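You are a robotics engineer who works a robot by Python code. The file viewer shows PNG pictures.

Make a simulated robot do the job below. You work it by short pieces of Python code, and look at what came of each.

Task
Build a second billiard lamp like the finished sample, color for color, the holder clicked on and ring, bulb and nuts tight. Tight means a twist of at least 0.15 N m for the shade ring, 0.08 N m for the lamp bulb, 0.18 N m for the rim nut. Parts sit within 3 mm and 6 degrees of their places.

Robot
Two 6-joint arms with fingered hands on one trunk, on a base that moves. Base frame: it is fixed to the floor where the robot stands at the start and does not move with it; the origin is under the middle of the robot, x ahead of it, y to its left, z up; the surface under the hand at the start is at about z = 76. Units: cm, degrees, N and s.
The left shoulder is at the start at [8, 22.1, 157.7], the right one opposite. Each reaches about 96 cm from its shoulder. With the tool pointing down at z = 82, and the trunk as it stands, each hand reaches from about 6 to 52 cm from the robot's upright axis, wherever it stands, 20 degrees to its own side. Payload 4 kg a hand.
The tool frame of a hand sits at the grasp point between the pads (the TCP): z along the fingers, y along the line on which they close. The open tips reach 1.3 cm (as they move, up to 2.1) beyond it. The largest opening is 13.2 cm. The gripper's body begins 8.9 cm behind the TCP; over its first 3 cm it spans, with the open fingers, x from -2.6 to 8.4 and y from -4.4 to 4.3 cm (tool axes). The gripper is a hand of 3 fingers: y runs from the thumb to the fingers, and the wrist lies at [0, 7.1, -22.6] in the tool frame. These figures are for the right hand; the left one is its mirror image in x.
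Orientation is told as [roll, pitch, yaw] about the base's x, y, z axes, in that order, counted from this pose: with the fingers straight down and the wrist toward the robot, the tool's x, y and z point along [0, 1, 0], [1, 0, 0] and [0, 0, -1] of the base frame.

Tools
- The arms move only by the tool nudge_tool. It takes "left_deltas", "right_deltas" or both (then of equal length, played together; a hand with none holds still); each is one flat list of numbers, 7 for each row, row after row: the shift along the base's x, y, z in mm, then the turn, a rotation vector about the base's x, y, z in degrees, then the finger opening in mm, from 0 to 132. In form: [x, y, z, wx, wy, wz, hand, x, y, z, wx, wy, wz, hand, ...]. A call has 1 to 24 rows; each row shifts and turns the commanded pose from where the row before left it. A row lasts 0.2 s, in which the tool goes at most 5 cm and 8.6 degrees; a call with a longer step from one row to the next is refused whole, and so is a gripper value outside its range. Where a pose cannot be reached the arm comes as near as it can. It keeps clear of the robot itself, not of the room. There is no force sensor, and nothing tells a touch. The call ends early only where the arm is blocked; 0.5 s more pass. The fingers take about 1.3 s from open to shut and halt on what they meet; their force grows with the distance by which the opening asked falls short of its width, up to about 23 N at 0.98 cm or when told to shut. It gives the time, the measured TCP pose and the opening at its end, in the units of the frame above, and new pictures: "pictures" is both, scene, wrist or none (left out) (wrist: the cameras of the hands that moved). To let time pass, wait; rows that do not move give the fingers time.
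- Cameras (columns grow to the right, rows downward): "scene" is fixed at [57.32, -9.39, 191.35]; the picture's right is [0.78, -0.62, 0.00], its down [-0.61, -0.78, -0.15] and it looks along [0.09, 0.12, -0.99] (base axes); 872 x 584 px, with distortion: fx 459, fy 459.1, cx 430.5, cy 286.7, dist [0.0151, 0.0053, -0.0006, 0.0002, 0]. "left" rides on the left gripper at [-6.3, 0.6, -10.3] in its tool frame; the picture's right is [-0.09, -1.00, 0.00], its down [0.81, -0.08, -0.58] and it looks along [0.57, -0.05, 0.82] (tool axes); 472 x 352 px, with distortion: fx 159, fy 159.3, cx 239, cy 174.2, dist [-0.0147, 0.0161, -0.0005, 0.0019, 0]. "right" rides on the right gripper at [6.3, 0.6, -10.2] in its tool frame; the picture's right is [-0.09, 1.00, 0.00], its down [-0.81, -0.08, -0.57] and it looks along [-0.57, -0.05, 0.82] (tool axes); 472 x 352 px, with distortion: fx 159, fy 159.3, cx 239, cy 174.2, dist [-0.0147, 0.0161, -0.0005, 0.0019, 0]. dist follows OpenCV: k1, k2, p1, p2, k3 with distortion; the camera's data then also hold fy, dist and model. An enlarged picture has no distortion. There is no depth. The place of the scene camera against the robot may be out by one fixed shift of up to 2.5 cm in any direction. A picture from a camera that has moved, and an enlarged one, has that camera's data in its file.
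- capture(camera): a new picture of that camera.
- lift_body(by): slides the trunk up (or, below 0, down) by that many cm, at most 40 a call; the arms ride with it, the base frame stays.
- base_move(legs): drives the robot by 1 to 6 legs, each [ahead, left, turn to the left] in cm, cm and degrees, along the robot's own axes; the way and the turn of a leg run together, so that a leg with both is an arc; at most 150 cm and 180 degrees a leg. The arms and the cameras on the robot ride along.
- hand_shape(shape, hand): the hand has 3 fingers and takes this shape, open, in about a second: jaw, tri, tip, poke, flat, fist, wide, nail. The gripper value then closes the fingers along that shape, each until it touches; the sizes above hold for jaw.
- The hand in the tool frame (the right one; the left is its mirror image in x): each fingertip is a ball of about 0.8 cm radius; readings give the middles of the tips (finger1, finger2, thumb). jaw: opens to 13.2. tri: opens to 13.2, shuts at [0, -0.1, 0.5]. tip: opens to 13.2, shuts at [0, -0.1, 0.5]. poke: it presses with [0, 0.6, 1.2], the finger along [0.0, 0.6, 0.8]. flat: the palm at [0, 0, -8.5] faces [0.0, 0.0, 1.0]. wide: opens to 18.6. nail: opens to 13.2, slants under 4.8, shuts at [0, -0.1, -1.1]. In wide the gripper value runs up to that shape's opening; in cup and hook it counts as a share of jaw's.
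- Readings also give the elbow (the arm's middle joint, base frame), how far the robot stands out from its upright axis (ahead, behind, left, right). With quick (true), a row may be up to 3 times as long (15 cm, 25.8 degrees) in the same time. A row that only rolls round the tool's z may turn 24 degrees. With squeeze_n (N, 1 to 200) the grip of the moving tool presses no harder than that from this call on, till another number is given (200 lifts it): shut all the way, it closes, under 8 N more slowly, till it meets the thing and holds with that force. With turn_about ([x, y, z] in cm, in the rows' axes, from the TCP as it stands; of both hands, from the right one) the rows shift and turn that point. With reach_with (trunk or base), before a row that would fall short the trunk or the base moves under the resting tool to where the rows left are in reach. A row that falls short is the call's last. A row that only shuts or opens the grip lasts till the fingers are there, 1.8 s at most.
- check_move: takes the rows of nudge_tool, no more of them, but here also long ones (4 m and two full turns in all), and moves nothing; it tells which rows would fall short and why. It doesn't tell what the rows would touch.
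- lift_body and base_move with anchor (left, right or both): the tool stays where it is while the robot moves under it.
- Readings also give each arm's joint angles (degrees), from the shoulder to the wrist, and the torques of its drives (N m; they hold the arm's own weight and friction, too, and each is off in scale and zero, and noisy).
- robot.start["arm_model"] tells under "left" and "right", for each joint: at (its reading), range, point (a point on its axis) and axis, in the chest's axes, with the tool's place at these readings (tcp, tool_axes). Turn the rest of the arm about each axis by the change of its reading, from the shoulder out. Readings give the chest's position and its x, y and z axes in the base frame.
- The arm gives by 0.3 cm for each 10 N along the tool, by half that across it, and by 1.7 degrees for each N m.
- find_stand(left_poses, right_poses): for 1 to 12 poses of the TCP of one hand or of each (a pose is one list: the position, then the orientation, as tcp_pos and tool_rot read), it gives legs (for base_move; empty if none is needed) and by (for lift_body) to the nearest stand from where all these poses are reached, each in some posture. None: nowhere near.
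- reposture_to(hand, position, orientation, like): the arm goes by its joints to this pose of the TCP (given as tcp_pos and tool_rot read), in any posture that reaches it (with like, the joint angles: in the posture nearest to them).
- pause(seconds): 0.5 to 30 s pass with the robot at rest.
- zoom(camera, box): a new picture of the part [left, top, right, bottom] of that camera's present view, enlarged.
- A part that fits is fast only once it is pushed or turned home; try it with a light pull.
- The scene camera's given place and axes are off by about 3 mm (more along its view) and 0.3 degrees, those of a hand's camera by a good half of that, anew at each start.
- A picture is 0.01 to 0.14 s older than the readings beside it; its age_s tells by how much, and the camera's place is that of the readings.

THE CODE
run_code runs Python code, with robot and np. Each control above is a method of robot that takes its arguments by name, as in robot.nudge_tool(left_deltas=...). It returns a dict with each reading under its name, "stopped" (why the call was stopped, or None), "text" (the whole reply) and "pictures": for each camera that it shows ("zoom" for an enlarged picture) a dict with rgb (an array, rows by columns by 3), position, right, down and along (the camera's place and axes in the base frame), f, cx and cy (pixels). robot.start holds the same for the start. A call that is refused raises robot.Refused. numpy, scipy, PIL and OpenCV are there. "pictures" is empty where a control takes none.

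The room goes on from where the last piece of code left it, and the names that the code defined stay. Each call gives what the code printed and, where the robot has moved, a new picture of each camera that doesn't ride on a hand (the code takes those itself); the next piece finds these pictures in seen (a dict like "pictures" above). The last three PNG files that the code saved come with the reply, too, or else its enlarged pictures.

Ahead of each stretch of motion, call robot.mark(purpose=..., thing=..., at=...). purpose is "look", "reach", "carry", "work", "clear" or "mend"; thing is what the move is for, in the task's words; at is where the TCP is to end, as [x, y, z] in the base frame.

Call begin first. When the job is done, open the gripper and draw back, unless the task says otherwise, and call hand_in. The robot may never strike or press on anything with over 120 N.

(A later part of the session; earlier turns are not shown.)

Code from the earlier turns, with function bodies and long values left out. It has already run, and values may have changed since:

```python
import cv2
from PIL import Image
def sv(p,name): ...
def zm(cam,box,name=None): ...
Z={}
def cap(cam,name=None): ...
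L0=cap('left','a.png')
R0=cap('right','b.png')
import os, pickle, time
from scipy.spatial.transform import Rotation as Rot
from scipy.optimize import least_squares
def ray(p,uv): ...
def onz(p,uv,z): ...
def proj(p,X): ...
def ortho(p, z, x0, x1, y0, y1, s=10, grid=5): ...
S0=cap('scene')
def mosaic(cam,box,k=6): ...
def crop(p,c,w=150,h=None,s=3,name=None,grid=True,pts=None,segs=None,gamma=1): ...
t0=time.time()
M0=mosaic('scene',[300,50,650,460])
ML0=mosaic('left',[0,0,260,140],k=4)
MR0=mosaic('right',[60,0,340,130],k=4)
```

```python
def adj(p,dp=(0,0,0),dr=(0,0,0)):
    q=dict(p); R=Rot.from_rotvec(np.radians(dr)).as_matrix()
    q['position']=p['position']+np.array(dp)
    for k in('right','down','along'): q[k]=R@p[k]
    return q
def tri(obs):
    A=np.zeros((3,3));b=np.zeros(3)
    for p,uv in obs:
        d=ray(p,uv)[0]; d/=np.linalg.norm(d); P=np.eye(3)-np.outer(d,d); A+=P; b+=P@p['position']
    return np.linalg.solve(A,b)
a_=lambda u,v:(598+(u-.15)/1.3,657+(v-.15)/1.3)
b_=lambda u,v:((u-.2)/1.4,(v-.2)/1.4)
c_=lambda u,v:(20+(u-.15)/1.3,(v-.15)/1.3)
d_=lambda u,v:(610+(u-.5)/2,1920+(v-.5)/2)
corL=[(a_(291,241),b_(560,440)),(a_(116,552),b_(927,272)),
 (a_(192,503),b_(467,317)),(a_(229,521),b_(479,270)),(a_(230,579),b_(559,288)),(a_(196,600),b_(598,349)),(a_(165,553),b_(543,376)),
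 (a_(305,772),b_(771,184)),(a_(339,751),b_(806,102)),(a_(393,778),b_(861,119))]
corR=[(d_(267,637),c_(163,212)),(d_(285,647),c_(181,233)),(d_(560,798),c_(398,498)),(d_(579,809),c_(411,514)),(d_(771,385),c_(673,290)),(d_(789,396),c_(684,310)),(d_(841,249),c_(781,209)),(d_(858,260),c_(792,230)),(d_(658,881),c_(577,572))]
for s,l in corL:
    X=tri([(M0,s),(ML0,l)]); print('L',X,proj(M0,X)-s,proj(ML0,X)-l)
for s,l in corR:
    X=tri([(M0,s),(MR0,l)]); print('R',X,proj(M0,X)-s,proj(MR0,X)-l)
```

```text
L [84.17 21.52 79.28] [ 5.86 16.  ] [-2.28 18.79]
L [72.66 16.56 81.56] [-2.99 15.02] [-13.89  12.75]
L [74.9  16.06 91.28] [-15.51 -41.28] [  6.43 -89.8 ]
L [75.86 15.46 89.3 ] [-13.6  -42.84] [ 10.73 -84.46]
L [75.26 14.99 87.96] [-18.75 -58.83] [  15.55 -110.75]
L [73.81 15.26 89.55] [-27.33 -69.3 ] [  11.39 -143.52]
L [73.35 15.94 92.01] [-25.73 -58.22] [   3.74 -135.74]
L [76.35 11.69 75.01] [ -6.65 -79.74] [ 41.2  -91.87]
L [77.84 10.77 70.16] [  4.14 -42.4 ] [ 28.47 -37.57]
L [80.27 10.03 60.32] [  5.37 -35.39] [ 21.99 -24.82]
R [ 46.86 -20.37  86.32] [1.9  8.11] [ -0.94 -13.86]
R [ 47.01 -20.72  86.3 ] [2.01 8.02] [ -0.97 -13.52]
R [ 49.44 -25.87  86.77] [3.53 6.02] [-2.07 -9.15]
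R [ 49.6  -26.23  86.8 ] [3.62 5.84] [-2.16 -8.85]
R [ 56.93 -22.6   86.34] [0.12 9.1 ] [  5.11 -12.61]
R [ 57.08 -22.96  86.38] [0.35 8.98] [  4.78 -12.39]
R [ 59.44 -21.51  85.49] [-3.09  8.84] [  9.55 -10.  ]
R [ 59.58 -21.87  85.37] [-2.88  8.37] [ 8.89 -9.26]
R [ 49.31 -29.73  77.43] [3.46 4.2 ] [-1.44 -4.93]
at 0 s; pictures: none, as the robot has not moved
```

```python
corL=[(a_(291,241),b_(560,440)),(a_(116,552),b_(927,272)),
 (a_(315,279),b_(543,376)),(a_(373,277),b_(467,317)),(a_(375,315),b_(479,270)),(a_(325,346),b_(559,288)),(a_(289,327),b_(598,349)),
 (a_(165,553),b_(871,222)),(a_(192,503),b_(808,249)),(a_(229,521),b_(771,184)),(a_(230,579),b_(806,102)),(a_(196,600),b_(861,119)),(a_(578,270),b_(150,82))]
def res(x,v=False):
    s_=adj(M0,x[:3],x[3:6]); l_=adj(ML0,x[6:9],x[9:12]); r_=adj(MR0,x[12:15],x[15:18]); o=[]
    zs=[]
    for cor,c in((corL[:-1],l_),(corR,r_)):
        for s,l in cor:
            X=tri([(s_,s),(c,l)]); e=np.r_[proj(s_,X)-s,proj(c,X)-l]; o+=list(e/1.0); zs.append(X[2])
            if v: print(X,e)
    zs=np.array(zs)
    o+=list((zs[:12]-zs[:12].mean())/.05)+list((zs[12:20]-zs[12:20].mean())/.05)
    return np.r_[o,x[:3]/1.5,x[3:6]/.2,x[6:9]/.12,x[9:12]/.15,x[12:15]/.12,x[15:18]/.15]
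s=least_squares(res,np.zeros(18)); res(s.x,True); print(s.x); print(np.sqrt(np.diag(np.linalg.inv(s.jac.T@s.jac))))
cal0=s.x.copy()
```

```text
[83.58 20.82 79.55] [-0.31 -0.29  0.01 -0.52]
[72.82 16.17 79.66] [-0.22  0.5  -0.42  0.34]
[83.37 19.33 79.64] [-0.26 -0.24  0.03 -0.45]
[84.88 18.22 79.56] [-0.06  0.44 -0.12  0.37]
[84.14 17.19 79.55] [-0.05  0.52 -0.17  0.48]
[82.23 17.37 79.59] [-0.09  0.39 -0.15  0.32]
[81.74 18.6  79.58] [-0.15  0.11 -0.05 -0.02]
[74.09 15.27 79.42] [-0.03 -0.62  0.53 -0.6 ]
[75.72 15.97 79.57] [-0.14 -0.02  0.02 -0.11]
[76.28 14.79 79.6 ] [-0.1  -0.43  0.34 -0.5 ]
[75.11 13.26 79.61] [-0.22  0.47 -0.42  0.36]
[73.87 13.42 79.6 ] [-0.04 -0.31  0.32 -0.31]
[ 46.82 -20.66  86.41] [-0.14 -0.09  0.01  0.03]
[ 46.97 -21.    86.37] [-0.14 -0.1   0.02  0.04]
[ 49.22 -26.16  86.4 ] [-0.06  0.05 -0.01 -0.15]
[ 49.37 -26.52  86.39] [-0.03  0.1  -0.03 -0.22]
[ 56.79 -22.87  86.42] [-0.12 -0.06  0.01  0.01]
[ 56.92 -23.23  86.37] [-0.12 -0.14 -0.03  0.12]
[ 59.31 -21.79  86.45] [-0.23  0.33  0.4  -0.43]
[ 59.44 -22.14  86.35] [-0.06 -0.18 -0.15  0.13]
[ 49.   -30.13  76.55] [-0.04  0.04 -0.   -0.1 ]
[-0.23 -0.69 -1.86 -0.05  0.06 -0.07 -0.04  0.02  0.01  0.01 -0.01  0.02  0.04 -0.02  0.01  0.   -0.01 -0.03]
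[0.36 0.33 0.41 0.17 0.19 0.1  0.1  0.12 0.12 0.14 0.14 0.11 0.1  0.12 0.12 0.13 0.14 0.11]
at 0 s; pictures: none, as the robot has not moved
```

```python
R0m=np.array([[0,1,0],[1,0,0],[0,0,-1.]]).T  # columns: tool x,y,z
def Rtool(rpy): return Rot.from_euler('xyz',rpy,degrees=True).as_matrix()@R0m
def rpy_of(R): return Rot.from_matrix(R@R0m.T).as_euler('xyz',degrees=True)
st=robot.start
def tips(st,h): return np.array(st[h+'_tcp_pos'])+np.array(st[h+'_fingertips'])@Rtool(st[h+'_tool_rot']).T
def circ(c,r,n=24,ax=(0,0,1)):
    ax=np.array(ax,float); ax/=np.linalg.norm(ax); a=np.cross(ax,[1,0,0] if abs(ax[0])<.9 else [0,1,0]); a/=np.linalg.norm(a); b=np.cross(ax,a)
    t=np.linspace(0,2*np.pi,n+1); P=np.array(c)+r*(np.outer(np.cos(t),a)+np.outer(np.sin(t),b)); return list(zip(P[:-1],P[1:]))
def balls(p,T,r=.8): return sum([circ(t,r,16,t-p['position']) for t in T],[])
HL=adj(zm('scene',[280,165,425,262]),cal0[:3],cal0[3:6]); HR=adj(zm('scene',[450,375,595,472]),cal0[:3],cal0[3:6])
crop(HL,(436,292),330,260,s=1.6,name='a.png',segs=balls(HL,tips(st,'left')),pts=[L0['position']])
crop(HR,(400,292),330,260,s=1.6,name='b.png',segs=balls(HR,tips(st,'right')),pts=[R0['position']]);
```

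```text
at 0 s; pictures: a.png, b.png
```

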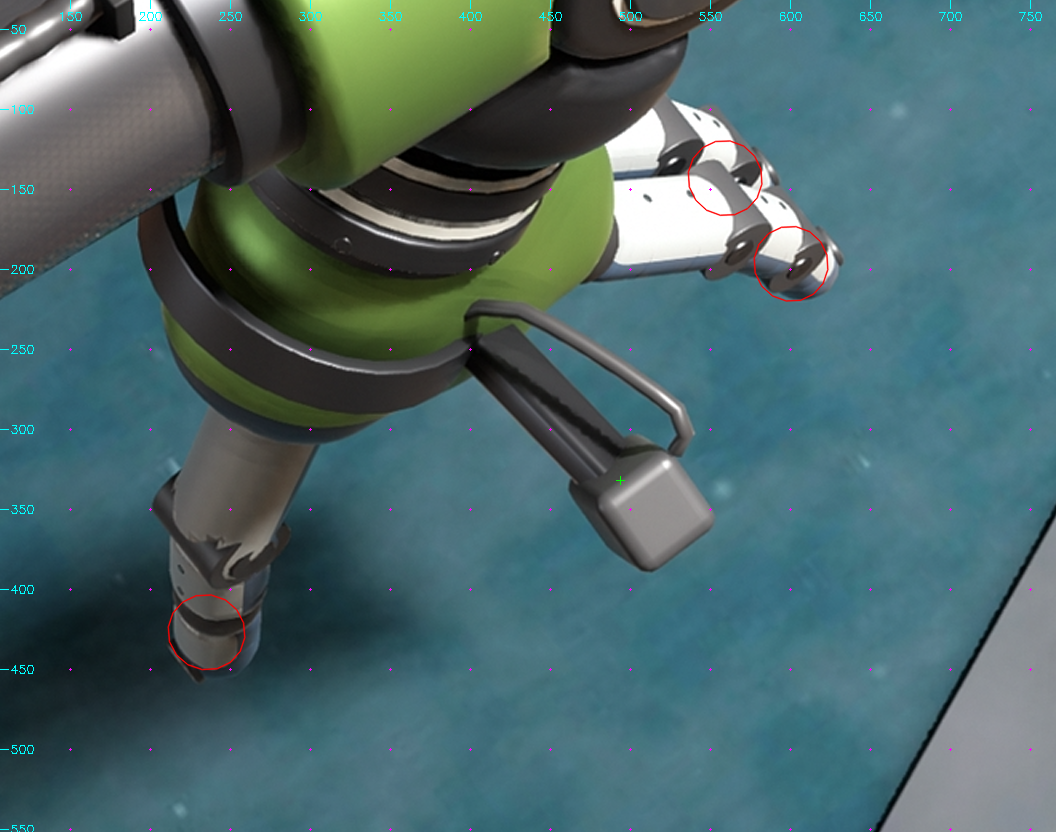

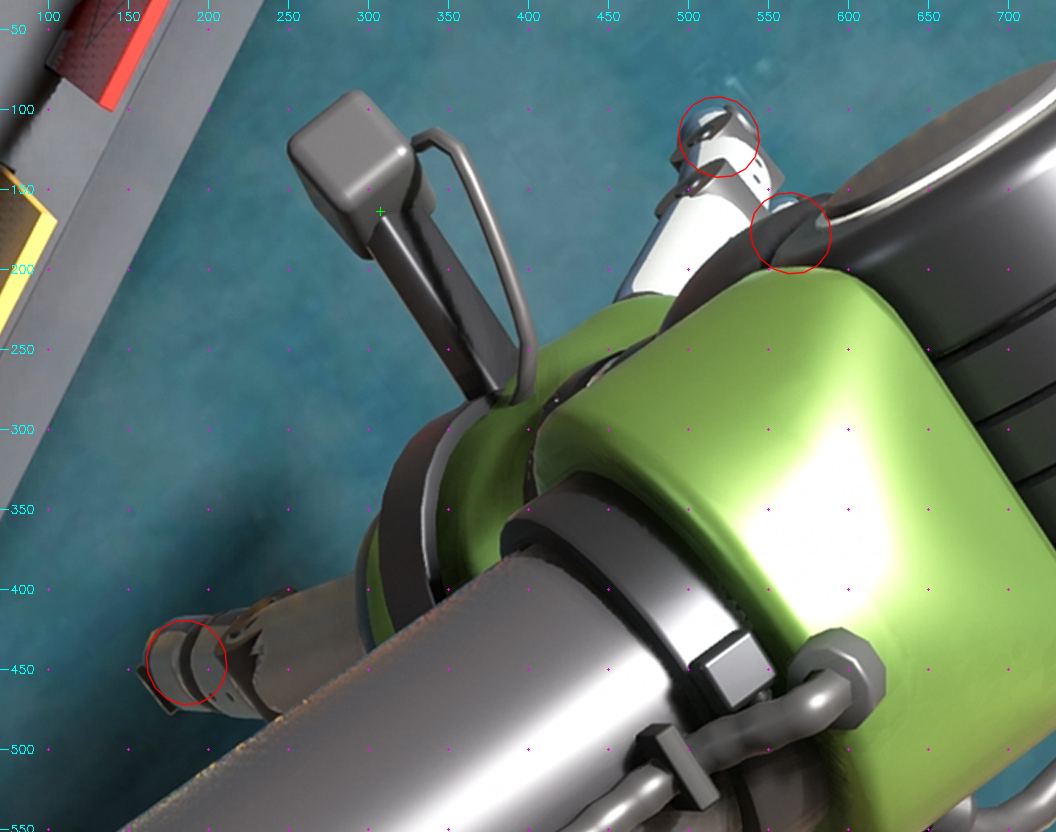

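```python
MS=adj(M0,cal0[:3],cal0[3:6])
holes_px={24:[(635,269),(578,270),(578,310),(632,335),(665,316)],84:[(315,279),(289,327),(325,346),(375,315),(373,277)],144:[(165,553),(196,600),(230,579),(229,521),(192,503)],
204:[(336,821),(395,818),(393,778),(339,751),(305,772)],264:[(662,810),(686,760),(650,740),(601,771),(602,812)],324:[(808,531),(776,484),(742,506),(744,562),(780,581)]}
H={k:onz(MS,[a_(*q) for q in v],79.6) for k,v in holes_px.items()}
cP=np.mean([h.mean(0) for h in H.values()],0); print(cP)
for k,h in H.items():
    d=h.mean(0)-cP; ang=np.degrees(np.arctan2(d[1],d[0])); a=np.radians(k)
    Rl=np.array([[np.cos(a),np.sin(a)],[-np.sin(a),np.cos(a)]])
    print(k,round(ang%360,2),round(np.hypot(*d[:2]),2),((h-cP)[:,:2]@Rl.T).ravel())
out=onz(MS,[a_(*q) for q in [(645,144),(734,189),(856,530),(687,850),(321,952),(233,905),(116,552),(291,241)]],79.6)
a=np.radians(23.3);Rl=np.array([[np.cos(a),np.sin(a)],[-np.sin(a),np.cos(a)]])
print((out-cP)[:,:2]@Rl.T)
rb=onz(MS,[a_(668,208),a_(301,887)],79.6); print('rod base',rb,(rb-cP)[:,:2]@Rl.T)
def vert(p,xy,uv):
    s=least_squares(lambda z:proj(p,[xy[0],xy[1],z[0]])-uv,[85.]); return s.x[0],s.fun
print(vert(MS,rb[0],a_(716,51)),vert(MS,rb[1],a_(307,807)),vert(MS,cP,a_(488,534)))
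print('hole depth',vert(MS,H[24][0],a_(626,292)),vert(MS,H[324][0],a_(793,547)))
e_=lambda u,v:(160+(u-.15)/1.3,1340+(v-.15)/1.3)
rimpx=[e_(*q) for q in [(689,200),(383,210),(233,481),(392,747),(703,736),(850,460),(735,113),(342,838)]]
for z in(78,79,80):
    P=onz(MS,rimpx,z); c=P.mean(0); print(z,c,np.linalg.norm(P-c,axis=1),np.degrees(np.arctan2((P-c)[:,1],(P-c)[:,0])))
```

```text
[82.23  9.19 79.6 ]
24 23.38 9.02 [10.2  -0.13  9.33  1.47  8.14  0.87  8.2  -1.03  9.25 -1.68]
84 83.4 9.01 [10.19 -0.08  9.29  1.48  8.15  0.85  8.16 -1.05  9.26 -1.68]
144 143.59 8.99 [10.17 -0.05  9.25  1.51  8.15  0.88  8.11 -1.01  9.25 -1.65]
204 203.51 9.0 [10.19 -0.08  9.25  1.51  8.15  0.87  8.17 -1.02  9.26 -1.66]
264 263.38 8.99 [10.19 -0.07  9.26  1.44  8.12  0.84  8.13 -1.    9.24 -1.69]
324 323.44 8.97 [10.18 -0.08  9.26  1.49  8.14  0.82  8.09 -1.    9.19 -1.67]
[[ 14.08   1.64]
 [ 14.09  -1.57]
 [  5.88 -10.12]
 [ -5.81 -10.12]
 [-14.07  -1.58]
 [-14.06   1.53]
 [ -5.85  10.15]
 [  5.81  10.13]]
rod base [[93.73 14.14 79.6 ]
 [70.73  4.16 79.6 ]] [[ 12.52   0.  ]
 [-12.56  -0.07]]
(np.float64(91.92959325125881), array([1.91, 0.62])) (np.float64(92.1853222196003), array([0.97, 0.09])) (np.float64(80.48426670750933), array([0.19, 0.05]))
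hole depth (np.float64(77.40797504276877), array([1.17, 0.37])) (np.float64(77.4431902530339), array([3.36, 1.92]))
78 [53.69 -0.91 78.  ] [ 9.58  9.57  9.57  9.57  9.55  9.57 12.69 12.68] [  23.39   83.52  143.58 -156.41  -96.55  -36.49   23.57 -156.51]
79 [53.72 -0.99 79.  ] [ 9.49  9.49  9.48  9.48  9.47  9.48 12.57 12.57] [  23.39   83.52  143.58 -156.41  -96.55  -36.49   23.57 -156.51]
80 [53.75 -1.07 80.  ] [ 9.41  9.4   9.4   9.4   9.38  9.4  12.46 12.45] [  23.39   83.52  143.58 -156.41  -96.55  -36.49   23.57 -156.51]
at 0 s; pictures: none, as the robot has not moved
```

```python
f_=lambda u,v:(1150+(u-.8)/2.6,1200+(v-.8)/2.6)
# post nearest: apex top, outer corners; base apex
for zr in (77.5,78,78.5):
    b=onz(MS,f_(178,841),zr); print('rack z',zr,b,vert(MS,b,f_(287,758)))
top=[(287,758),(407,753),(405,734),(349,731),(346,697),(404,692),(402,673),(328,675),(290,613),(272,625),(300,676),(271,692),(241,645),(222,658)]
P=onz(MS,[f_(*q) for q in top],88.8); print(((P-P[0])[:,:2]@Rl.T))
crop(MS,(1620,480),390,440,s=1.25,name='a.png',gamma=.6)
crop(MS,(1150,430),200,290,s=1.9,name='b.png',gamma=.7)
crop(MS,(1440,1100),200,220,s=2.4,name='c.png');
```

```text
rack z 77.5 [ 78.69 -11.41  77.5 ] (np.float64(87.78704321223577), array([1.12, 1.58]))
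rack z 78 [ 78.59 -11.41  78.  ] (np.float64(88.24111310806752), array([1.12, 1.58]))
rack z 78.5 [ 78.49 -11.4   78.5 ] (np.float64(88.69518304163829), array([1.12, 1.58]))
[[ 0.    0.  ]
 [ 0.87 -1.46]
 [ 1.1  -1.32]
 [ 0.76 -0.6 ]
 [ 1.17 -0.34]
 [ 1.63 -1.03]
 [ 1.86 -0.89]
 [ 1.33  0.02]
 [ 1.87  0.9 ]
 [ 1.6   1.05]
 [ 1.13  0.37]
 [ 0.73  0.63]
 [ 1.13  1.3 ]
 [ 0.84  1.46]]
at 0 s; pictures: a.png, b.png, c.png
```

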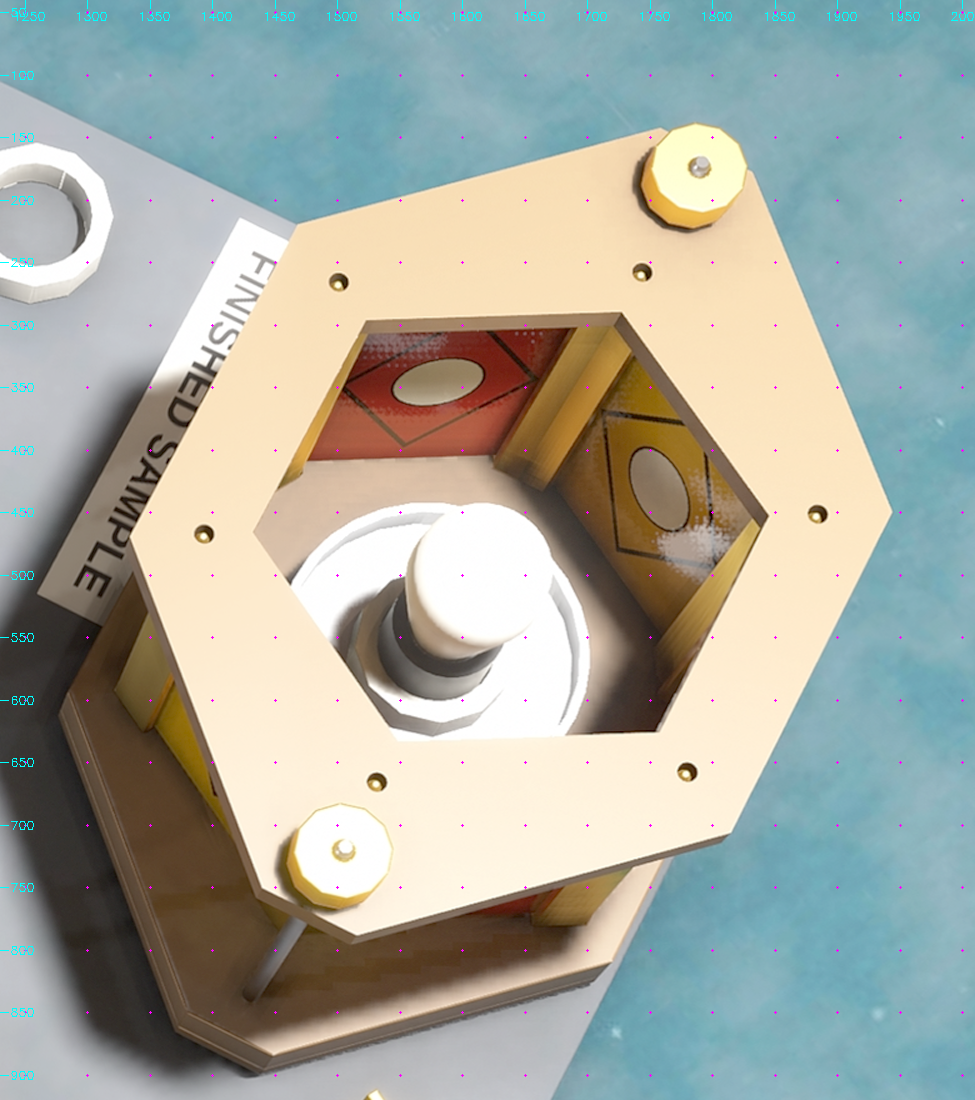

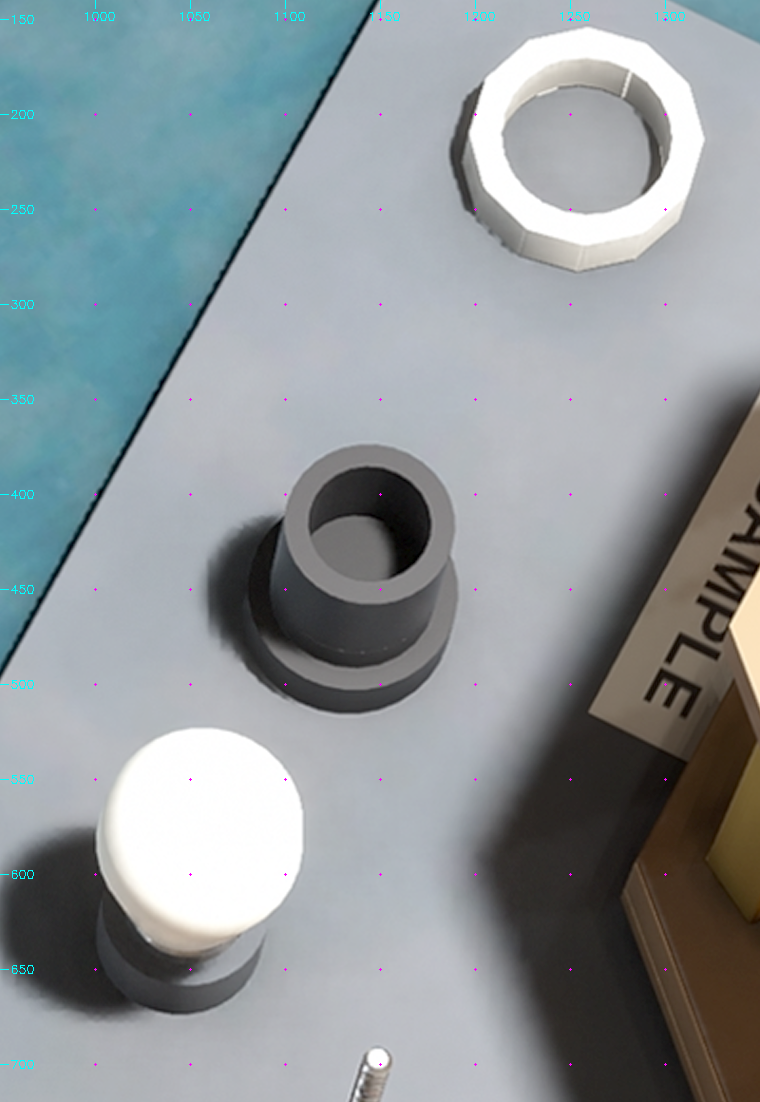

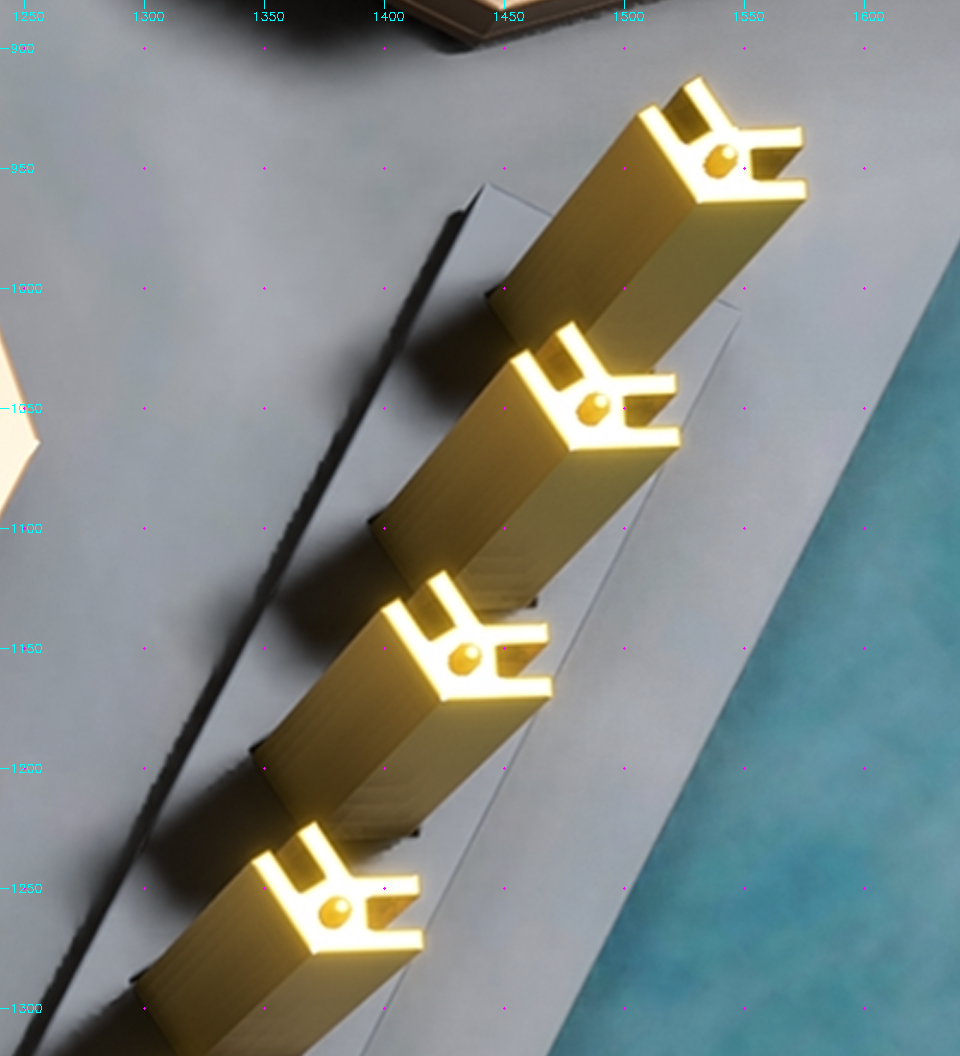

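```python
AM=robot.start['arm_model']
IDX=[0,1,3,4,5,6]
def rotm(ax,deg):
    a=np.radians(deg); x,y,z=ax; K=np.array([[0,-z,y],[z,0,-x],[-y,x,0]]); return np.eye(3)+np.sin(a)*K+(1-np.cos(a))*K@K
ARM={}
for h in('left','right'):
    m=AM[h]; ax=np.array(m['axis'],float); 
    for i in IDX: ax[i]/=np.linalg.norm(ax[i])
    U,_,Vt=np.linalg.svd(np.array(m['tool_axes']).T)
    ARM[h]=dict(at=np.array(m['at']),pt=np.array(m['point']),ax=ax,tcp=np.array(m['tcp']),R=U@Vt,rng=np.array(m['range']))
def fk(h,q,full=False):
    A=ARM[h]; R=np.eye(3); t=np.zeros(3); pts=[];axs=[]
    for i in IDX:
        pts.append(R@A['pt'][i]+t); axs.append(R@A['ax'][i])
        Ri=rotm(A['ax'][i],q[i]-A['at'][i]); t=R@(A['pt'][i]-Ri@A['pt'][i])+t; R=R@Ri
    if full: return R@A['tcp']+t,R@A['R'],np.array(pts),np.array(axs)
    return R@A['tcp']+t,R@A['R']
def ik(h,p,R,q0,it=40):
    q=np.array(q0,float)
    for k in range(it):
        pc,Rc,pts,axs=fk(h,q,True)
        e=np.r_[p-pc,20*Rot.from_matrix(R@Rc.T).as_rotvec()]
        if np.linalg.norm(e)<2e-3: break
        J=np.vstack([np.cross(axs,pc-pts).T,20*axs.T])
        dq=np.degrees(np.linalg.solve(J.T@J+.05*np.eye(6),J.T@e)); m=np.abs(dq).max()
        if m>20: dq*=20/m
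        q[IDX]+=dq; q[3]=max(q[3],13.)
    return q,np.linalg.norm(e)
def Rz(a): return rotm((0,0,1),a)
def Rd(yaw): return Rz(yaw)@R0m
def tochest(stand,p,R):
    x,y,hd,z=stand; Rb=Rz(hd); return Rb.T@(np.array(p,float)-[x,y,z])-[.55,0,0],Rb.T@R
def margin(h,q):
    r=ARM[h]['rng']; return np.minimum(q-r[:,0],r[:,1]-q)[IDX]
for h in('left','right'):
    p,R=fk(h,st[h+'_joint angles']); C=np.array(st['chest axes']).T
    print(C@p+st['chest position'],st[h+'_tcp_pos'])
    for yaw in range(-180,181,45):
        q=np.array(st[h+'_joint angles'])
        for yy in np.linspace(0,yaw,8): q,e=ik(h,*tochest((0,0,0,130),[58,22*(1 if h=='left' else -1),88],Rd(yy)),q)
        print(h,yaw,q,round(e,2))
SB=adj(Z['base'],cal0[:3],cal0[3:6]); SS=adj(S0,cal0[:3],cal0[3:6])
for z in (15,25,35): print(z,onz(SB,[(410,197),(513,340),(303,235),(470,442)],z))
print('near rail',onz(SB,[(295,0),(620,478)],79.5))
print('left rail',onz(SS,[(165,196),(445,0),(300,104)],79.5))
HD=zm('scene',[230,20,460,170],'a.png')
```

```text
[61.27 23.11 98.04] [61.57, 23.16, 97.85]
left -180 [  -0.15   13.44    0.    110.51   -0.11  -84.16 -179.88] 0.0
left -135 [  -6.47   16.64    0.    105.88  -30.29  -94.46 -138.69] 0.0
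left -90 [  -8.17   23.87    0.     94.81  -45.43 -116.76 -103.95] 0.0
left -45 [  -5.31   30.78    0.     83.47  -39.81 -140.13  -65.06] 0.0
left 0 [  -0.11   33.64    0.     78.59    0.14 -152.45    0.22] 0.0
left 45 [   5.07   30.75    0.     83.52   39.89 -140.02   65.32] 0.0
left 90 [   7.92   23.84    0.     94.88   45.36 -116.63  104.13] 0.0
left 135 [  6.2   16.62   0.   105.93  30.12 -94.36 138.89] 0.0
left 180 [ -0.14  13.44   0.   110.51  -0.11 -84.16 180.12] 0.0
[ 60.74 -30.28  98.15] [61.06, -30.1, 97.82]
right -180 [ -0.06  13.43   0.   110.49  -0.03 -84.14 180.05] 0.0
right -135 [  6.29  16.62   0.   105.89  30.19 -94.36 138.82] 0.0
right -90 [   8.     23.85    0.     94.82   45.39 -116.65  104.05] 0.0
right -45 [   5.14   30.77    0.     83.47   39.86 -140.02   65.22] 0.0
right 0 [  -0.06   33.65    0.     78.56    0.1  -152.42    0.13] 0.0
right 45 [  -5.26   30.78    0.     83.46  -39.78 -140.1   -65.08] 0.0
right 90 [  -8.12   23.86    0.     94.82  -45.38 -116.73 -103.96] 0.0
right 135 [  -6.41   16.62    0.    105.89  -30.22  -94.42 -138.72] 0.0
right 180 [  -0.06   13.43    0.    110.49   -0.03  -84.14 -179.95] 0.0
15 [[ -8.79  14.12  15.  ]
 [ -8.66 -13.71  15.  ]
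 [-25.48  19.87  15.  ]
 [-22.68 -21.76  15.  ]]
25 [[ -5.02  12.73  25.  ]
 [ -4.9  -13.51  25.  ]
 [-20.75  18.16  25.  ]
 [-18.11 -21.09  25.  ]]
35 [[ -1.24  11.35  35.  ]
 [ -1.13 -13.3   35.  ]
 [-16.02  16.44  35.  ]
 [-13.54 -20.42  35.  ]]
near rail [[ 17.62  28.75  79.5 ]
 [ 16.29 -29.14  79.5 ]]
left rail [[ 29.7   61.44  79.5 ]
 [117.85  60.48  79.5 ]
 [ 70.37  60.6   79.5 ]]
at 0 s; pictures: a.png
```

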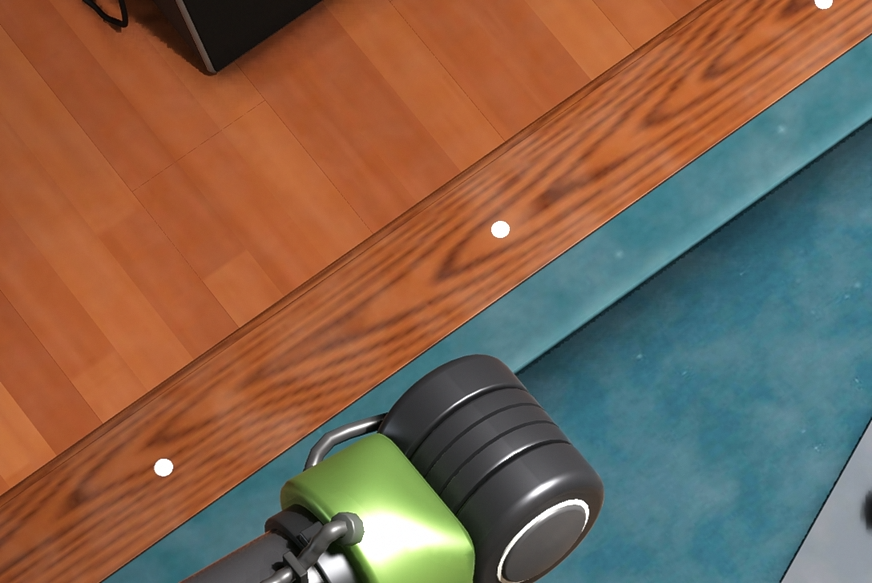

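```python
WR=np.array([0,7.1,-22.6]); FL=np.array([0,-.638,.77]); FL/=np.linalg.norm(FL)
def aik(h,p,R):
    sg=1 if h=='left' else -1
    w=p+R@WR-np.array([7.4,22.08*sg,0.04]); az=np.degrees(np.arctan2(w[1],w[0])); r=np.hypot(w[0],w[1]); L=np.hypot(r,w[2])
    L1,L2=37.69,34.41
    if L>=L1+L2: return None
    el=np.degrees(np.arctan2(w[2],r)); a1=np.degrees(np.arccos(np.clip((L1**2+L*L-L2**2)/(2*L1*L),-1,1))); a2=np.degrees(np.arccos(np.clip((L2**2+L*L-L1**2)/(2*L2*L),-1,1)))
    e1=el-a1; e2=el+a2; q2=e1+84.0; q4=e2+96.12-q2; ef=q2+q4-89.8
    Rf=Rz(az)@rotm((0,-1,0),ef); Rr=Rf.T@R; a=Rr@FL
    q6=-np.degrees(np.arccos(np.clip(a[0],-1,1))); q5=np.degrees(np.arctan2(a[1],-a[2]))
    R6=rotm((1,0,0),q5)@rotm((0,-1,0),q6); xx=R6.T@Rr[:,0]
    q7=np.degrees(np.arctan2(xx[2],xx[1]))
    return np.array([sg*az,q2,0,q4,-sg*q5,q6,-sg*q7])
for h in('left','right'):
    for yaw in(-135,45): print(h,yaw,aik(h,*tochest((0,0,0,130),[58,22*(1 if h=='left' else -1),88],Rd(yaw))))
def okq(h,q,m=3,q4min=24):
    return q is not None and margin(h,q)[[0,1,3,4,5]].min()>=m and q4min<=q[3]<=140
def zrange(h,stand,poses,m=3,q4min=24):
    zs=[z for z in np.arange(105,158.1,1) if all(okq(h,aik(h,*tochest((*stand,z),p,R)),m,q4min) for p,R in poses)]
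    return (int(zs[0]),int(zs[-1])) if zs else None
TH=23.4; U=np.array([np.cos(np.radians(TH)),np.sin(np.radians(TH)),0]); V=np.array([-U[1],U[0],0])
def dirv(a): return np.array([np.cos(np.radians(a)),np.sin(np.radians(a)),0])
g_=lambda u,v:(950+(u-.45)/1.9,140+(v-.45)/1.9)
print('ring',onz(MS,g_(586,135),78.2),'holder',onz(MS,g_(370,524),81),'bulb',onz(MS,g_(201,835),82))
print('nuts',onz(MS,[e_(144,726),e_(747,764)],77.8))
pc0=np.array([82.23,9.19,0])
def report(stand):
    print('STAND',stand)
    def line(n,p,yaws,z0,z1):
        print('  %-8s'%n,' | '.join(h[0]+' '+' '.join('%d:%s'%(y,zrange(h,stand,[([p[0],p[1],z],Rd(y)) for z in(z0,z1)])) for y in yaws) for h in('left','right')))
    for k in range(6): line('rack%d'%k,np.array([78.7,-11.4,0])+U*(1+5*k),[203.4],88,92)
    for k in range(6): line('hole%d'%k,pc0+9.1*dirv(TH+60*k),[TH+60*k],88,92)
    for i,j in[(0,0),(1,0),(2,0),(0,1),(1,1),(2,1)]:
        line('pane%d%d'%(i,j),np.array([53.1,-24.7,0])+U*10.95*i+V*6*j,[113.4,293.4],85,89)
    for k in range(6): line('slot%d'%k,pc0+8.2*dirv(TH+30+60*k),[(TH+30+60*k)%360,(TH+210+60*k)%360],88,99)
report((75,61,-90))
```

```text
left -135 [  -6.46   16.65    0.    105.94  -30.05  -94.76 -138.72]
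left 45 [   5.13   30.84    0.     83.45   39.4  -139.88   64.89]
right -135 [  6.26  16.63   0.   105.98  29.96 -94.68 138.87]
right 45 [  -5.29   30.86    0.     83.41  -39.32 -139.97  -64.69]
ring [116.78  31.86  78.2 ] holder [105.55  26.62  81.  ] bulb [97.62 22.99 82.  ]
nuts [[ 39.31   0.51  77.8 ]
 [ 53.13 -11.9   77.8 ]]
STAND (75, 61, -90)
  rack0    l 203:None | r 203:(112, 126)
  rack1    l 203:None | r 203:(109, 128)
  rack2    l 203:(141, 141) | r 203:(105, 128)
  rack3    l 203:(143, 147) | r 203:(105, 127)
  rack4    l 203:(144, 151) | r 203:(105, 124)
  rack5    l 203:(144, 154) | r 203:(109, 116)
  hole0    l 23:(129, 158) | r 23:(144, 152)
  hole1    l 83:(126, 158) | r 83:(124, 158)
  hole2    l 143:(139, 158) | r 143:(121, 158)
  hole3    l 203:None | r 203:(138, 158)
  hole4    l 263:None | r 263:None
  hole5    l 323:(151, 158) | r 323:None
  pane00   l 113:None 293:None | r 113:(105, 115) 293:None
  pane10   l 113:None 293:None | r 113:(105, 132) 293:None
  pane20   l 113:(105, 130) 293:None | r 113:None 293:None
  pane01   l 113:None 293:None | r 113:(105, 135) 293:None
  pane11   l 113:None 293:None | r 113:(105, 144) 293:None
  pane21   l 113:(105, 139) 293:None | r 113:(144, 148) 293:None
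  slot0    l 53:(130, 158) 233:None | r 53:(140, 158) 233:(151, 158)
  slot1    l 113:(134, 158) 293:None | r 113:(139, 158) 293:None
  slot2    l 173:(156, 158) 353:(137, 158) | r 173:(133, 158) 353:None
  slot3    l 233:None 53:(127, 158) | r 233:None 53:(128, 158)
  slot4    l 293:None 113:(124, 158) | r 293:None 113:(150, 157)
  slot5    l 353:(148, 158) 173:(149, 158) | r 353:None 173:(119, 158)
at 0 s; pictures: none, as the robot has not moved
```

```python
def feas(h,P,yaw,stands,zs,m=2,q4min=22):
    # vectorised: stands (N,3), zs (K,) -> (N,K) bool
    sg=1 if h=='left' else -1
    R=Rd(yaw); w=np.array(P,float)+R@WR; a=R@FL; xt=R[:,0]
    hd=np.radians(stands[:,2]); sx=stands[:,0]+7.95*np.cos(hd)-22.08*sg*np.sin(hd); sy=stands[:,1]+7.95*np.sin(hd)+22.08*sg*np.cos(hd)
    dx=w[0]-sx; dy=w[1]-sy; az=np.arctan2(dy,dx)[:,None]; r=np.hypot(dx,dy)[:,None]; dz=(w[2]-zs)[None,:]
    L=np.hypot(r,dz); L1,L2=37.69,34.41; el=np.arctan2(dz,r)
    a1=np.arccos(np.clip((L1**2+L*L-L2**2)/(2*L1*L),-1,1)); a2=np.arccos(np.clip((L2**2+L*L-L1**2)/(2*L2*L),-1,1))
    q4=np.degrees(a1+a2)+12.12; ef=el+a2+np.radians(6.32)
    def loc(v):
        x=v[0]*np.cos(az)+v[1]*np.sin(az); y=-v[0]*np.sin(az)+v[1]*np.cos(az)
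        return x*np.cos(ef)+v[2]*np.sin(ef),y+0*ef,-x*np.sin(ef)+v[2]*np.cos(ef)
    ax,ay,az_=loc(a); q6=np.arccos(np.clip(ax,-1,1)); q5=np.arctan2(ay,-az_)
    x,y,z=loc(xt); y2=y*np.cos(q5)+z*np.sin(q5); z2=-y*np.sin(q5)+z*np.cos(q5); z3=x*np.sin(q6)+z2*np.cos(q6)
    q7=np.degrees(np.arctan2(z3,y2)); q1=(np.degrees(az[:,0]-hd)+180)%360-180
    elb=zs[None,:]+L1*np.sin(el-a1)
    return (L<L1+L2)&(q4>=q4min)&(q4<140)&(np.degrees(q6)<=115-m)&(np.abs(q7)<=172-m)&(np.abs(q1[:,None]*sg-20)<65)&(elb>98)
def ymin(hd,gap=4):
    c=np.array([[-5,13],[-5,-13],[-20,13],[-20,-13]]); a=np.radians(hd)
    return 60.8+gap-(c[:,0]*np.sin(a)+c[:,1]*np.cos(a)).min()
STN=np.array([(x,ymin(hd)+dy,hd) for x in np.arange(45,125,2.5) for hd in np.arange(-135,-44,5) for dy in(0,3,6,10)])
ZS=np.arange(105,158.1,1.)
def F(h,P,yaw,z0,z1): return (feas(h,[P[0],P[1],z0],yaw,STN,ZS)&feas(h,[P[0],P[1],z1],yaw,STN,ZS))
HH=('left','right')
rackP=[np.array([78.7,-11.4,0])+U*(1+5*k) for k in range(6)]
holeP=[pc0+9.1*dirv(TH+60*k) for k in range(6)]
paneP=[np.array([53.1,-24.7,0])+U*10.95*i+V*6*j for j in(0,1) for i in range(3)]
slotP=[pc0+8.2*dirv(TH+30+60*k) for k in range(6)]
FR={h:[F(h,p,203.4,88,92) for p in rackP] for h in HH}
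FH={h:[F(h,holeP[k],TH+60*k,88,92) for k in range(6)] for h in HH}
FP={h:[F(h,p,113.4,85,89) for p in paneP] for h in HH}
FS={h:[[F(h,slotP[k],TH+30+60*k+o,88,98) for o in(0,180)] for k in range(6)] for h in HH}
from scipy.optimize import linear_sum_assignment
def score(i,w=2):
    A=np.zeros((6,6))
    for h in HH:
        A=np.maximum(A,np.outer([FR[h][k][i].sum()>=w for k in range(6)],[FH[h][k][i].sum()>=w for k in range(6)]))
    r,c=linear_sum_assignment(-A); n1=A[r,c].sum()
    col=[0,1,2,2,1,0]; sc=[1,2,0,1,2,0]   # 0 amber,1 red,2 green
    A=np.zeros((6,6))
    for h in HH:
        A=np.maximum(A,np.outer([FP[h][k][i].sum()>=w for k in range(6)],[max(f[i].sum() for f in FS[h][k])>=w for k in range(6)]))
    A*=np.equal.outer(col,sc); r,c=linear_sum_assignment(-A)
    return n1,A[r,c].sum()
SC=np.array([score(i) for i in range(len(STN))])
print('posts6',STN[SC[:,0]==6][:80].tolist())
print('panes6',STN[SC[:,1]==6][:80].tolist())
o=np.argsort(-SC.sum(1))[:15]; print(np.c_[STN[o],SC[o]])
```

```text
posts6 []
panes6 [[45.0, 70.45685424949238, -135.0], [45.0, 73.45685424949238, -135.0], [45.0, 69.32601671033012, -130.0], [52.5, 63.335018454887425, -105.0], [55.0, 64.54779875930414, -110.0], [55.0, 60.952051165260826, -85.0], [57.5, 66.9698729810778, -120.0], [57.5, 65.76249846744584, -115.0], [57.5, 60.952051165260826, -85.0], [60.0, 68.16073345111865, -125.0], [60.0, 66.9698729810778, -120.0], [62.5, 70.45685424949238, -135.0], [62.5, 69.32601671033012, -130.0], [62.5, 59.8, -90.0], [65.0, 59.8, -90.0], [65.0, 60.952051165260826, -85.0], [65.0, 62.13338754460905, -80.0], [65.0, 72.32601671033012, -50.0], [65.0, 70.45685424949238, -45.0], [65.0, 73.45685424949238, -45.0], [67.5, 59.8, -90.0], [67.5, 60.952051165260826, -85.0], [67.5, 62.13338754460905, -80.0], [67.5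, 68.16073345111865, -55.0], [67.5, 71.16073345111865, -55.0], [67.5, 69.32601671033012, -50.0], [67.5, 72.32601671033012, -50.0], [70.0, 59.8, -90.0], [70.0, 60.952051165260826, -85.0], [70.0, 62.13338754460905, -80.0], [70.0, 68.76249846744584, -65.0], [70.0, 66.9698729810778, -60.0], [70.0, 69.9698729810778, -60.0], [70.0, 68.16073345111865, -55.0], [72.5, 59.8, -90.0], [72.5, 60.952051165260826, -85.0], [72.5, 63.335018454887425, -75.0], [72.5, 66.33501845488743, -75.0], [72.5, 64.54779875930416, -70.0], [72.5, 67.54779875930416, -70.0], [72.5, 65.76249846744584, -65.0], [72.5, 68.76249846744584, -65.0], [72.5, 66.9698729810778, -60.0], [75.0, 59.8, -90.0], [75.0, 60.952051165260826, -85.0], [75.0, 62.13338754460905, -80.0], [75.0, 63.335018454887425, -75.0], [75.0, 64.54779875930416, -70.0], [77.5, 59.8, -90.0], [77.5, 60.952051165260826, -85.0], [80.0, 59.8, -90.0], [82.5, 70.45685424949238, -45.0], [85.0, 69.32601671033012, -50.0], [87.5, 66.9698729810778, -60.0], [87.5, 68.16073345111865, -55.0], [90.0, 64.54779875930416, -70.0], [90.0, 65.76249846744584, -65.0], [90.0, 66.9698729810778, -60.0]]
[[  75.     63.34  -75.      5.      6.  ]
 [  75.     62.13  -80.      5.      6.  ]
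 [  75.     59.8   -90.      5.      6.  ]
 [  75.     64.55  -70.      5.      6.  ]
 [  75.     60.95  -85.      5.      6.  ]
 [  62.5    69.33 -130.      5.      6.  ]
 [  60.     66.97 -120.      5.      6.  ]
 [  55.     64.55 -110.      5.      6.  ]
 [  72.5    63.34  -75.      5.      6.  ]
 [  87.5    68.16  -55.      5.      6.  ]
 [  62.5    70.46 -135.      5.      6.  ]
 [  72.5    60.95  -85.      5.      6.  ]
 [  72.5    59.8   -90.      5.      6.  ]
 [  72.5    66.34  -75.      5.      6.  ]
 [  70.     62.13  -80.      5.      6.  ]]
at 0 s; pictures: none, as the robot has not moved
```

```python
ZS=np.arange(105,158.1,.5)
FR={h:[feas(h,[p[0],p[1],89],203.4,STN,ZS) for p in rackP] for h in HH}
FH={h:[feas(h,[holeP[k][0],holeP[k][1],89],TH+60*k,STN,ZS) for k in range(6)] for h in HH}
FP={h:[feas(h,[p[0],p[1],87],113.4,STN,ZS) for p in paneP] for h in HH}
FS={h:[[feas(h,[slotP[k][0],slotP[k][1],89],TH+30+60*k+o,STN,ZS) for o in(0,180)] for k in range(6)] for h in HH}
def rg(f): return '%g-%g'%(ZS[f][0],ZS[f][-1]) if f.any() else '-'
def rep(i):
    print('STAND',STN[i])
    for h in HH:
        print(' ',h,'rack',[rg(FR[h][k][i]) for k in range(6)]); print('       hole',[rg(FH[h][k][i]) for k in range(6)])
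        print('       pane',[rg(FP[h][k][i]) for k in range(6)]); print('       slot',[rg(FS[h][k][0][i])+'/'+rg(FS[h][k][1][i]) for k in range(6)])
for w in(4,5,6,8):
    SC=np.array([score(i,w) for i in range(len(STN))]); print(w,'posts',STN[SC[:,0]==6].round(1).tolist()[:40],'\n  both',STN[SC.sum(1)==12].round(1).tolist())
for s_ in[(75,62.1,-80),(75,59.8,-90),(65,62.8,-90),(90,62.8,-90)]:
    rep(np.argmin(np.abs(STN-s_).sum(1)))
r=robot.check_move(left_deltas=[0,0,0,0,0,0,132, 10,0,0,0,0,0,132, -20,0,0,0,0,0,132]); print(r['text'])
r=robot.check_move(left_deltas=[-30,0,0,0,0,0,132]); print(r['text'])
r=robot.check_move(left_deltas=[0,0,100,0,0,0,132]); print(r)
r=robot.find_stand(left_poses=[[116.8,31.9,78,0,0,0],[82,9,82,0,0,0]]); print(r['text'])
```

```text
, [82.5, 69.3, -50.0], [82.5, 70.5, -45.0], [85.0, 67.0, -60.0], [85.0, 68.2, -55.0], [85.0, 69.3, -50.0], [85.0, 70.5, -45.0], [87.5, 64.5, -70.0], [87.5, 65.8, -65.0], [87.5, 67.0, -60.0], [87.5, 68.2, -55.0], [90.0, 63.3, -75.0], [90.0, 64.5, -70.0], [90.0, 65.8, -65.0], [90.0, 67.0, -60.0]]
5 posts [[45.0, 63.3, -105.0], [45.0, 62.1, -100.0], [45.0, 61.0, -95.0], [47.5, 67.0, -120.0], [47.5, 65.8, -115.0], [47.5, 64.5, -110.0], [47.5, 63.3, -105.0], [50.0, 68.2, -125.0], [50.0, 67.0, -120.0], [50.0, 65.8, -115.0], [50.0, 64.5, -110.0], [50.0, 63.3, -105.0], [50.0, 62.1, -100.0], [52.5, 69.3, -130.0], [52.5, 68.2, -125.0], [52.5, 67.0, -120.0], [52.5, 65.8, -115.0], [52.5, 64.5, -110.0], [52.5, 63.3, -105.0], [52.5, 62.1, -100.0], [55.0, 69.3, -130.0], [55.0, 68.2, -125.0], [55.0, 67.0, -120.0], [55.0, 65.8, -115.0], [55.0, 64.5, -110.0], [55.0, 63.3, -105.0], [55.0, 62.1, -100.0], [57.5, 69.3, -130.0], [57.5, 68.2, -125.0], [57.5, 67.0, -120.0], [57.5, 65.8, -115.0], [57.5, 64.5, -110.0], [57.5, 63.3, -105.0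], [57.5, 62.1, -100.0], [60.0, 70.5, -135.0], [60.0, 69.3, -130.0], [60.0, 68.2, -125.0], [60.0, 67.0, -120.0], [60.0, 65.8, -115.0], [60.0, 64.5, -110.0]] 
  both [[50.0, 62.1, -100.0], [52.5, 64.5, -110.0], [52.5, 63.3, -105.0], [55.0, 65.8, -115.0], [55.0, 64.5, -110.0], [57.5, 69.3, -130.0], [57.5, 68.2, -125.0], [57.5, 67.0, -120.0], [57.5, 65.8, -115.0], [60.0, 70.5, -135.0], [60.0, 69.3, -130.0], [60.0, 68.2, -125.0], [60.0, 67.0, -120.0], [62.5, 70.5, -135.0], [62.5, 69.3, -130.0], [65.0, 70.5, -135.0], [77.5, 63.3, -75.0], [80.0, 70.5, -45.0], [82.5, 68.2, -55.0], [82.5, 69.3, -50.0], [82.5, 70.5, -45.0], [85.0, 67.0, -60.0], [85.0, 68.2, -55.0], [85.0, 69.3, -50.0], [85.0, 70.5, -45.0], [87.5, 64.5, -70.0], [87.5, 65.8, -65.0], [87.5, 67.0, -60.0], [87.5, 68.2, -55.0], [90.0, 63.3, -75.0], [90.0, 64.5, -70.0], [90.0, 65.8, -65.0], [90.0, 67.0, -60.0]]
6 posts [[47.5, 64.5, -110.0], [50.0, 67.0, -120.0], [50.0, 65.8, -115.0], [50.0, 63.3, -105.0], [52.5, 68.2, -125.0], [52.5, 67.0, -120.0], [52.5, 65.8, -115.0], [55.0, 69.3, -130.0], [55.0, 68.2, -125.0], [55.0, 67.0, -120.0], [55.0, 65.8, -115.0], [55.0, 63.3, -105.0], [57.5, 69.3, -130.0], [57.5, 68.2, -125.0], [57.5, 67.0, -120.0], [60.0, 70.5, -135.0], [60.0, 69.3, -130.0], [60.0, 68.2, -125.0], [60.0, 67.0, -120.0], [60.0, 65.8, -115.0], [60.0, 63.3, -105.0], [62.5, 70.5, -135.0], [62.5, 69.3, -130.0], [62.5, 68.2, -125.0], [62.5, 67.0, -120.0], [62.5, 64.5, -110.0], [65.0, 70.5, -135.0], [65.0, 69.3, -130.0], [65.0, 68.2, -125.0], [65.0, 67.0, -120.0], [67.5, 70.5, -135.0], [67.5, 69.3, -130.0], [67.5, 68.2, -125.0], [67.5, 67.0, -120.0], [70.0, 69.3, -130.0], [70.0, 68.2, -125.0], [75.0, 70.5, -45.0], [77.5, 69.3, -50.0], [77.5, 70.5, -45.0], [80.0, 64.5, -70.0]] 
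  both [[55.0, 65.8, -115.0], [57.5, 68.2, -125.0], [57.5, 67.0, -120.0], [60.0, 69.3, -130.0], [60.0, 68.2, -125.0], [60.0, 67.0, -120.0], [62.5, 70.5, -135.0], [62.5, 69.3, -130.0], [65.0, 70.5, -135.0], [82.5, 69.3, -50.0], [82.5, 70.5, -45.0], [85.0, 68.2, -55.0], [85.0, 69.3, -50.0], [85.0, 70.5, -45.0], [87.5, 65.8, -65.0], [87.5, 67.0, -60.0], [87.5, 68.2, -55.0], [90.0, 64.5, -70.0], [90.0, 65.8, -65.0], [90.0, 67.0, -60.0]]
8 posts [] 
  both []
STAND [ 75.    62.13 -80.  ]
  left rack ['-', '-', '127.5-128.5', '132.5-137.5', '135-143', '136-147.5']
       hole ['134.5-158', '135.5-158', '-', '143-145', '-', '143-153']
       pane ['-', '-', '-', '-', '-', '107-129']
       slot ['135.5-158/157-158', '134.5-158/153-158', '141.5-155.5/130-158', '-/129.5-158', '143.5-144.5/130-158', '133.5-158/135.5-158']
  right rack ['117-137.5', '114.5-138.5', '113-139', '112-138', '110.5-136.5', '106.5-133.5']
       hole ['142.5-157.5', '135.5-158', '136-158', '135.5-158', '145-146', '-']
       pane ['108-130', '118-141', '134-145.5', '119.5-143', '125-150.5', '134.5-154.5']
       slot ['132.5-158/141.5-158', '136-158/-', '134.5-158/151-158', '144.5-155.5/131-158', '-/137-158', '146-150/131-158']
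STAND [ 75.   59.8 -90. ]
  left rack ['-', '135.5-138.5', '139-145', '141-150', '141.5-153.5', '141-156.5']
       hole ['135.5-158', '136-158', '135.5-158', '150-154.5', '148.5-149', '147.5-158']
       pane ['-', '-', '113.5-135.5', '-', '107-112', '120.5-144']
       slot ['136-158/-', '135.5-158/155-158', '146-158/133.5-158', '150-151/133-158', '150.5-154.5/133-158', '137-158/139-158']
  right rack ['111.5-132.5', '108-133.5', '106.5-133.5', '105-132.5', '105-130', '105-125']
       hole ['-', '-', '135.5-158', '134-158', '142-142', '-']
       pane ['105-125', '115-137.5', '138-142.5', '117.5-140.5', '123.5-148', '140-152']
       slot ['-/140-158', '135.5-158/157.5-158', '134-158/150-158', '142.5-153/130-158', '-/132-158', '-/129.5-158']
STAND [ 65.   62.8 -90. ]
  left rack ['126.5-127', '131.5-136.5', '133.5-142', '134-146.5', '134-149.5', '132.5-151.5']
       hole ['135-158', '-', '135-158', '148.5-156.5', '147.5-147.5', '149-156.5']
       pane ['-', '-', '114.5-136.5', '-', '105-127', '122-146']
       slot ['136-158/157.5-158', '136-158/158-158', '141.5-158/133-158', '149.5-151.5/132.5-158', '149.5-151.5/132.5-158', '142-158/133-158']
  right rack ['-', '-', '-', '-', '-', '-']
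       hole ['-', '-', '133.5-158', '125.5-154.5', '-', '-']
       pane ['-', '114.5-121', '-', '111.5-133.5', '122.5-140', '-']
       slot ['-/130-151', '-/150.5-152', '131-158/146.5-151.5', '132-141/122.5-150', '-/121.5-149', '-/122-149']
STAND [ 90.   62.8 -90. ]
  left rack ['-', '-', '-', '135-135.5', '140-143.5', '142.5-149.5']
       hole ['134.5-158', '135-158', '-', '-', '-', '136.5-154']
       pane ['-', '-', '-', '-', '-', '-']
       slot ['-/156-158', '-/145.5-158', '-/128-157.5', '-/-', '140.5-143.5/127.5-157.5', '131.5-158/142.5-158']
  right rack ['121.5-132', '122-136', '121-139', '119.5-141', '116.5-141.5', '115.5-141.5']
       hole ['138.5-158', '136-158', '135.5-158', '143-158', '146-146', '147-148']
       pane ['-', '107-129', '118-141', '105-123.5', '119-142', '125-150.5']
       slot ['135-158/150-158', '147.5-158/-', '134-158/144.5-158', '148-153.5/132-158', '-/-', '146.5-156.5/132-158']
left hand would fall short: row 3 (row 3: joint 5 at its end (1 is at the shoulder); short by 1.0 cm and 0.0 degrees; no clear posture reaches the last pose from here; it does with the base 60.0 cm ahead and 0.0 to the left; it does with the tool turned by [0.0, -15.0, 0.0] degrees about the base axes; with reach_with the robot looks for a place from which the rows are in reach)
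left fingertips at the last pose, as now bent (base frame): [[67.8, 22.0, 97.5], [67.8, 24.4, 97.5], [52.9, 23.2, 97.6]]
left hand would fall short: row 1 (row 1: joint 5 at its end (1 is at the shoulder); short by 2.9 cm and 0.0 degrees; no clear posture reaches the last pose from here; it does with the base 60.0 cm ahead and 0.0 to the left; it does with the tool turned by [21.0, -21.0, 0.0] degrees about the base axes; with reach_with the robot looks for a place from which the rows are in reach)
left fingertips at the last pose, as now bent (base frame): [[65.8, 22.0, 97.5], [65.8, 24.4, 97.5], [50.9, 23.2, 97.6]]
{'stopped': None, 'text': 'left hand would fall short: row 1 (row 1: joint 5 at its end (1 is at the shoulder); short by 10.0 cm and 0.0 degrees; no clear posture reaches the last pose from here; with reach_with the robot looks for a place from which the rows are in reach)\nleft fingertips at the last pose, as now bent (base frame): [[68.8, 22.0, 107.5], [68.8, 24.4, 107.5], [53.9, 23.2, 107.6]]', 'left hand would fall short': 'row 1 (row 1: joint 5 at its end (1 is at the shoulder); short by 10.0 cm and 0.0 degrees; no clear posture reaches the last pose from here; with reach_with the robot looks for a place from which the rows are in reach)', 'left fingertips at the last pose, as now bent (base frame)': [[68.8, 22.0, 107.5], [68.8, 24.4, 107.5], [53.9, 23.2, 107.6]], 'pictures': {}}
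legs: [[97.5, 60.0, 0.0], [0.0, 0.0, -90.0]]
by: -30.0
at 0 s; pictures: scene
```

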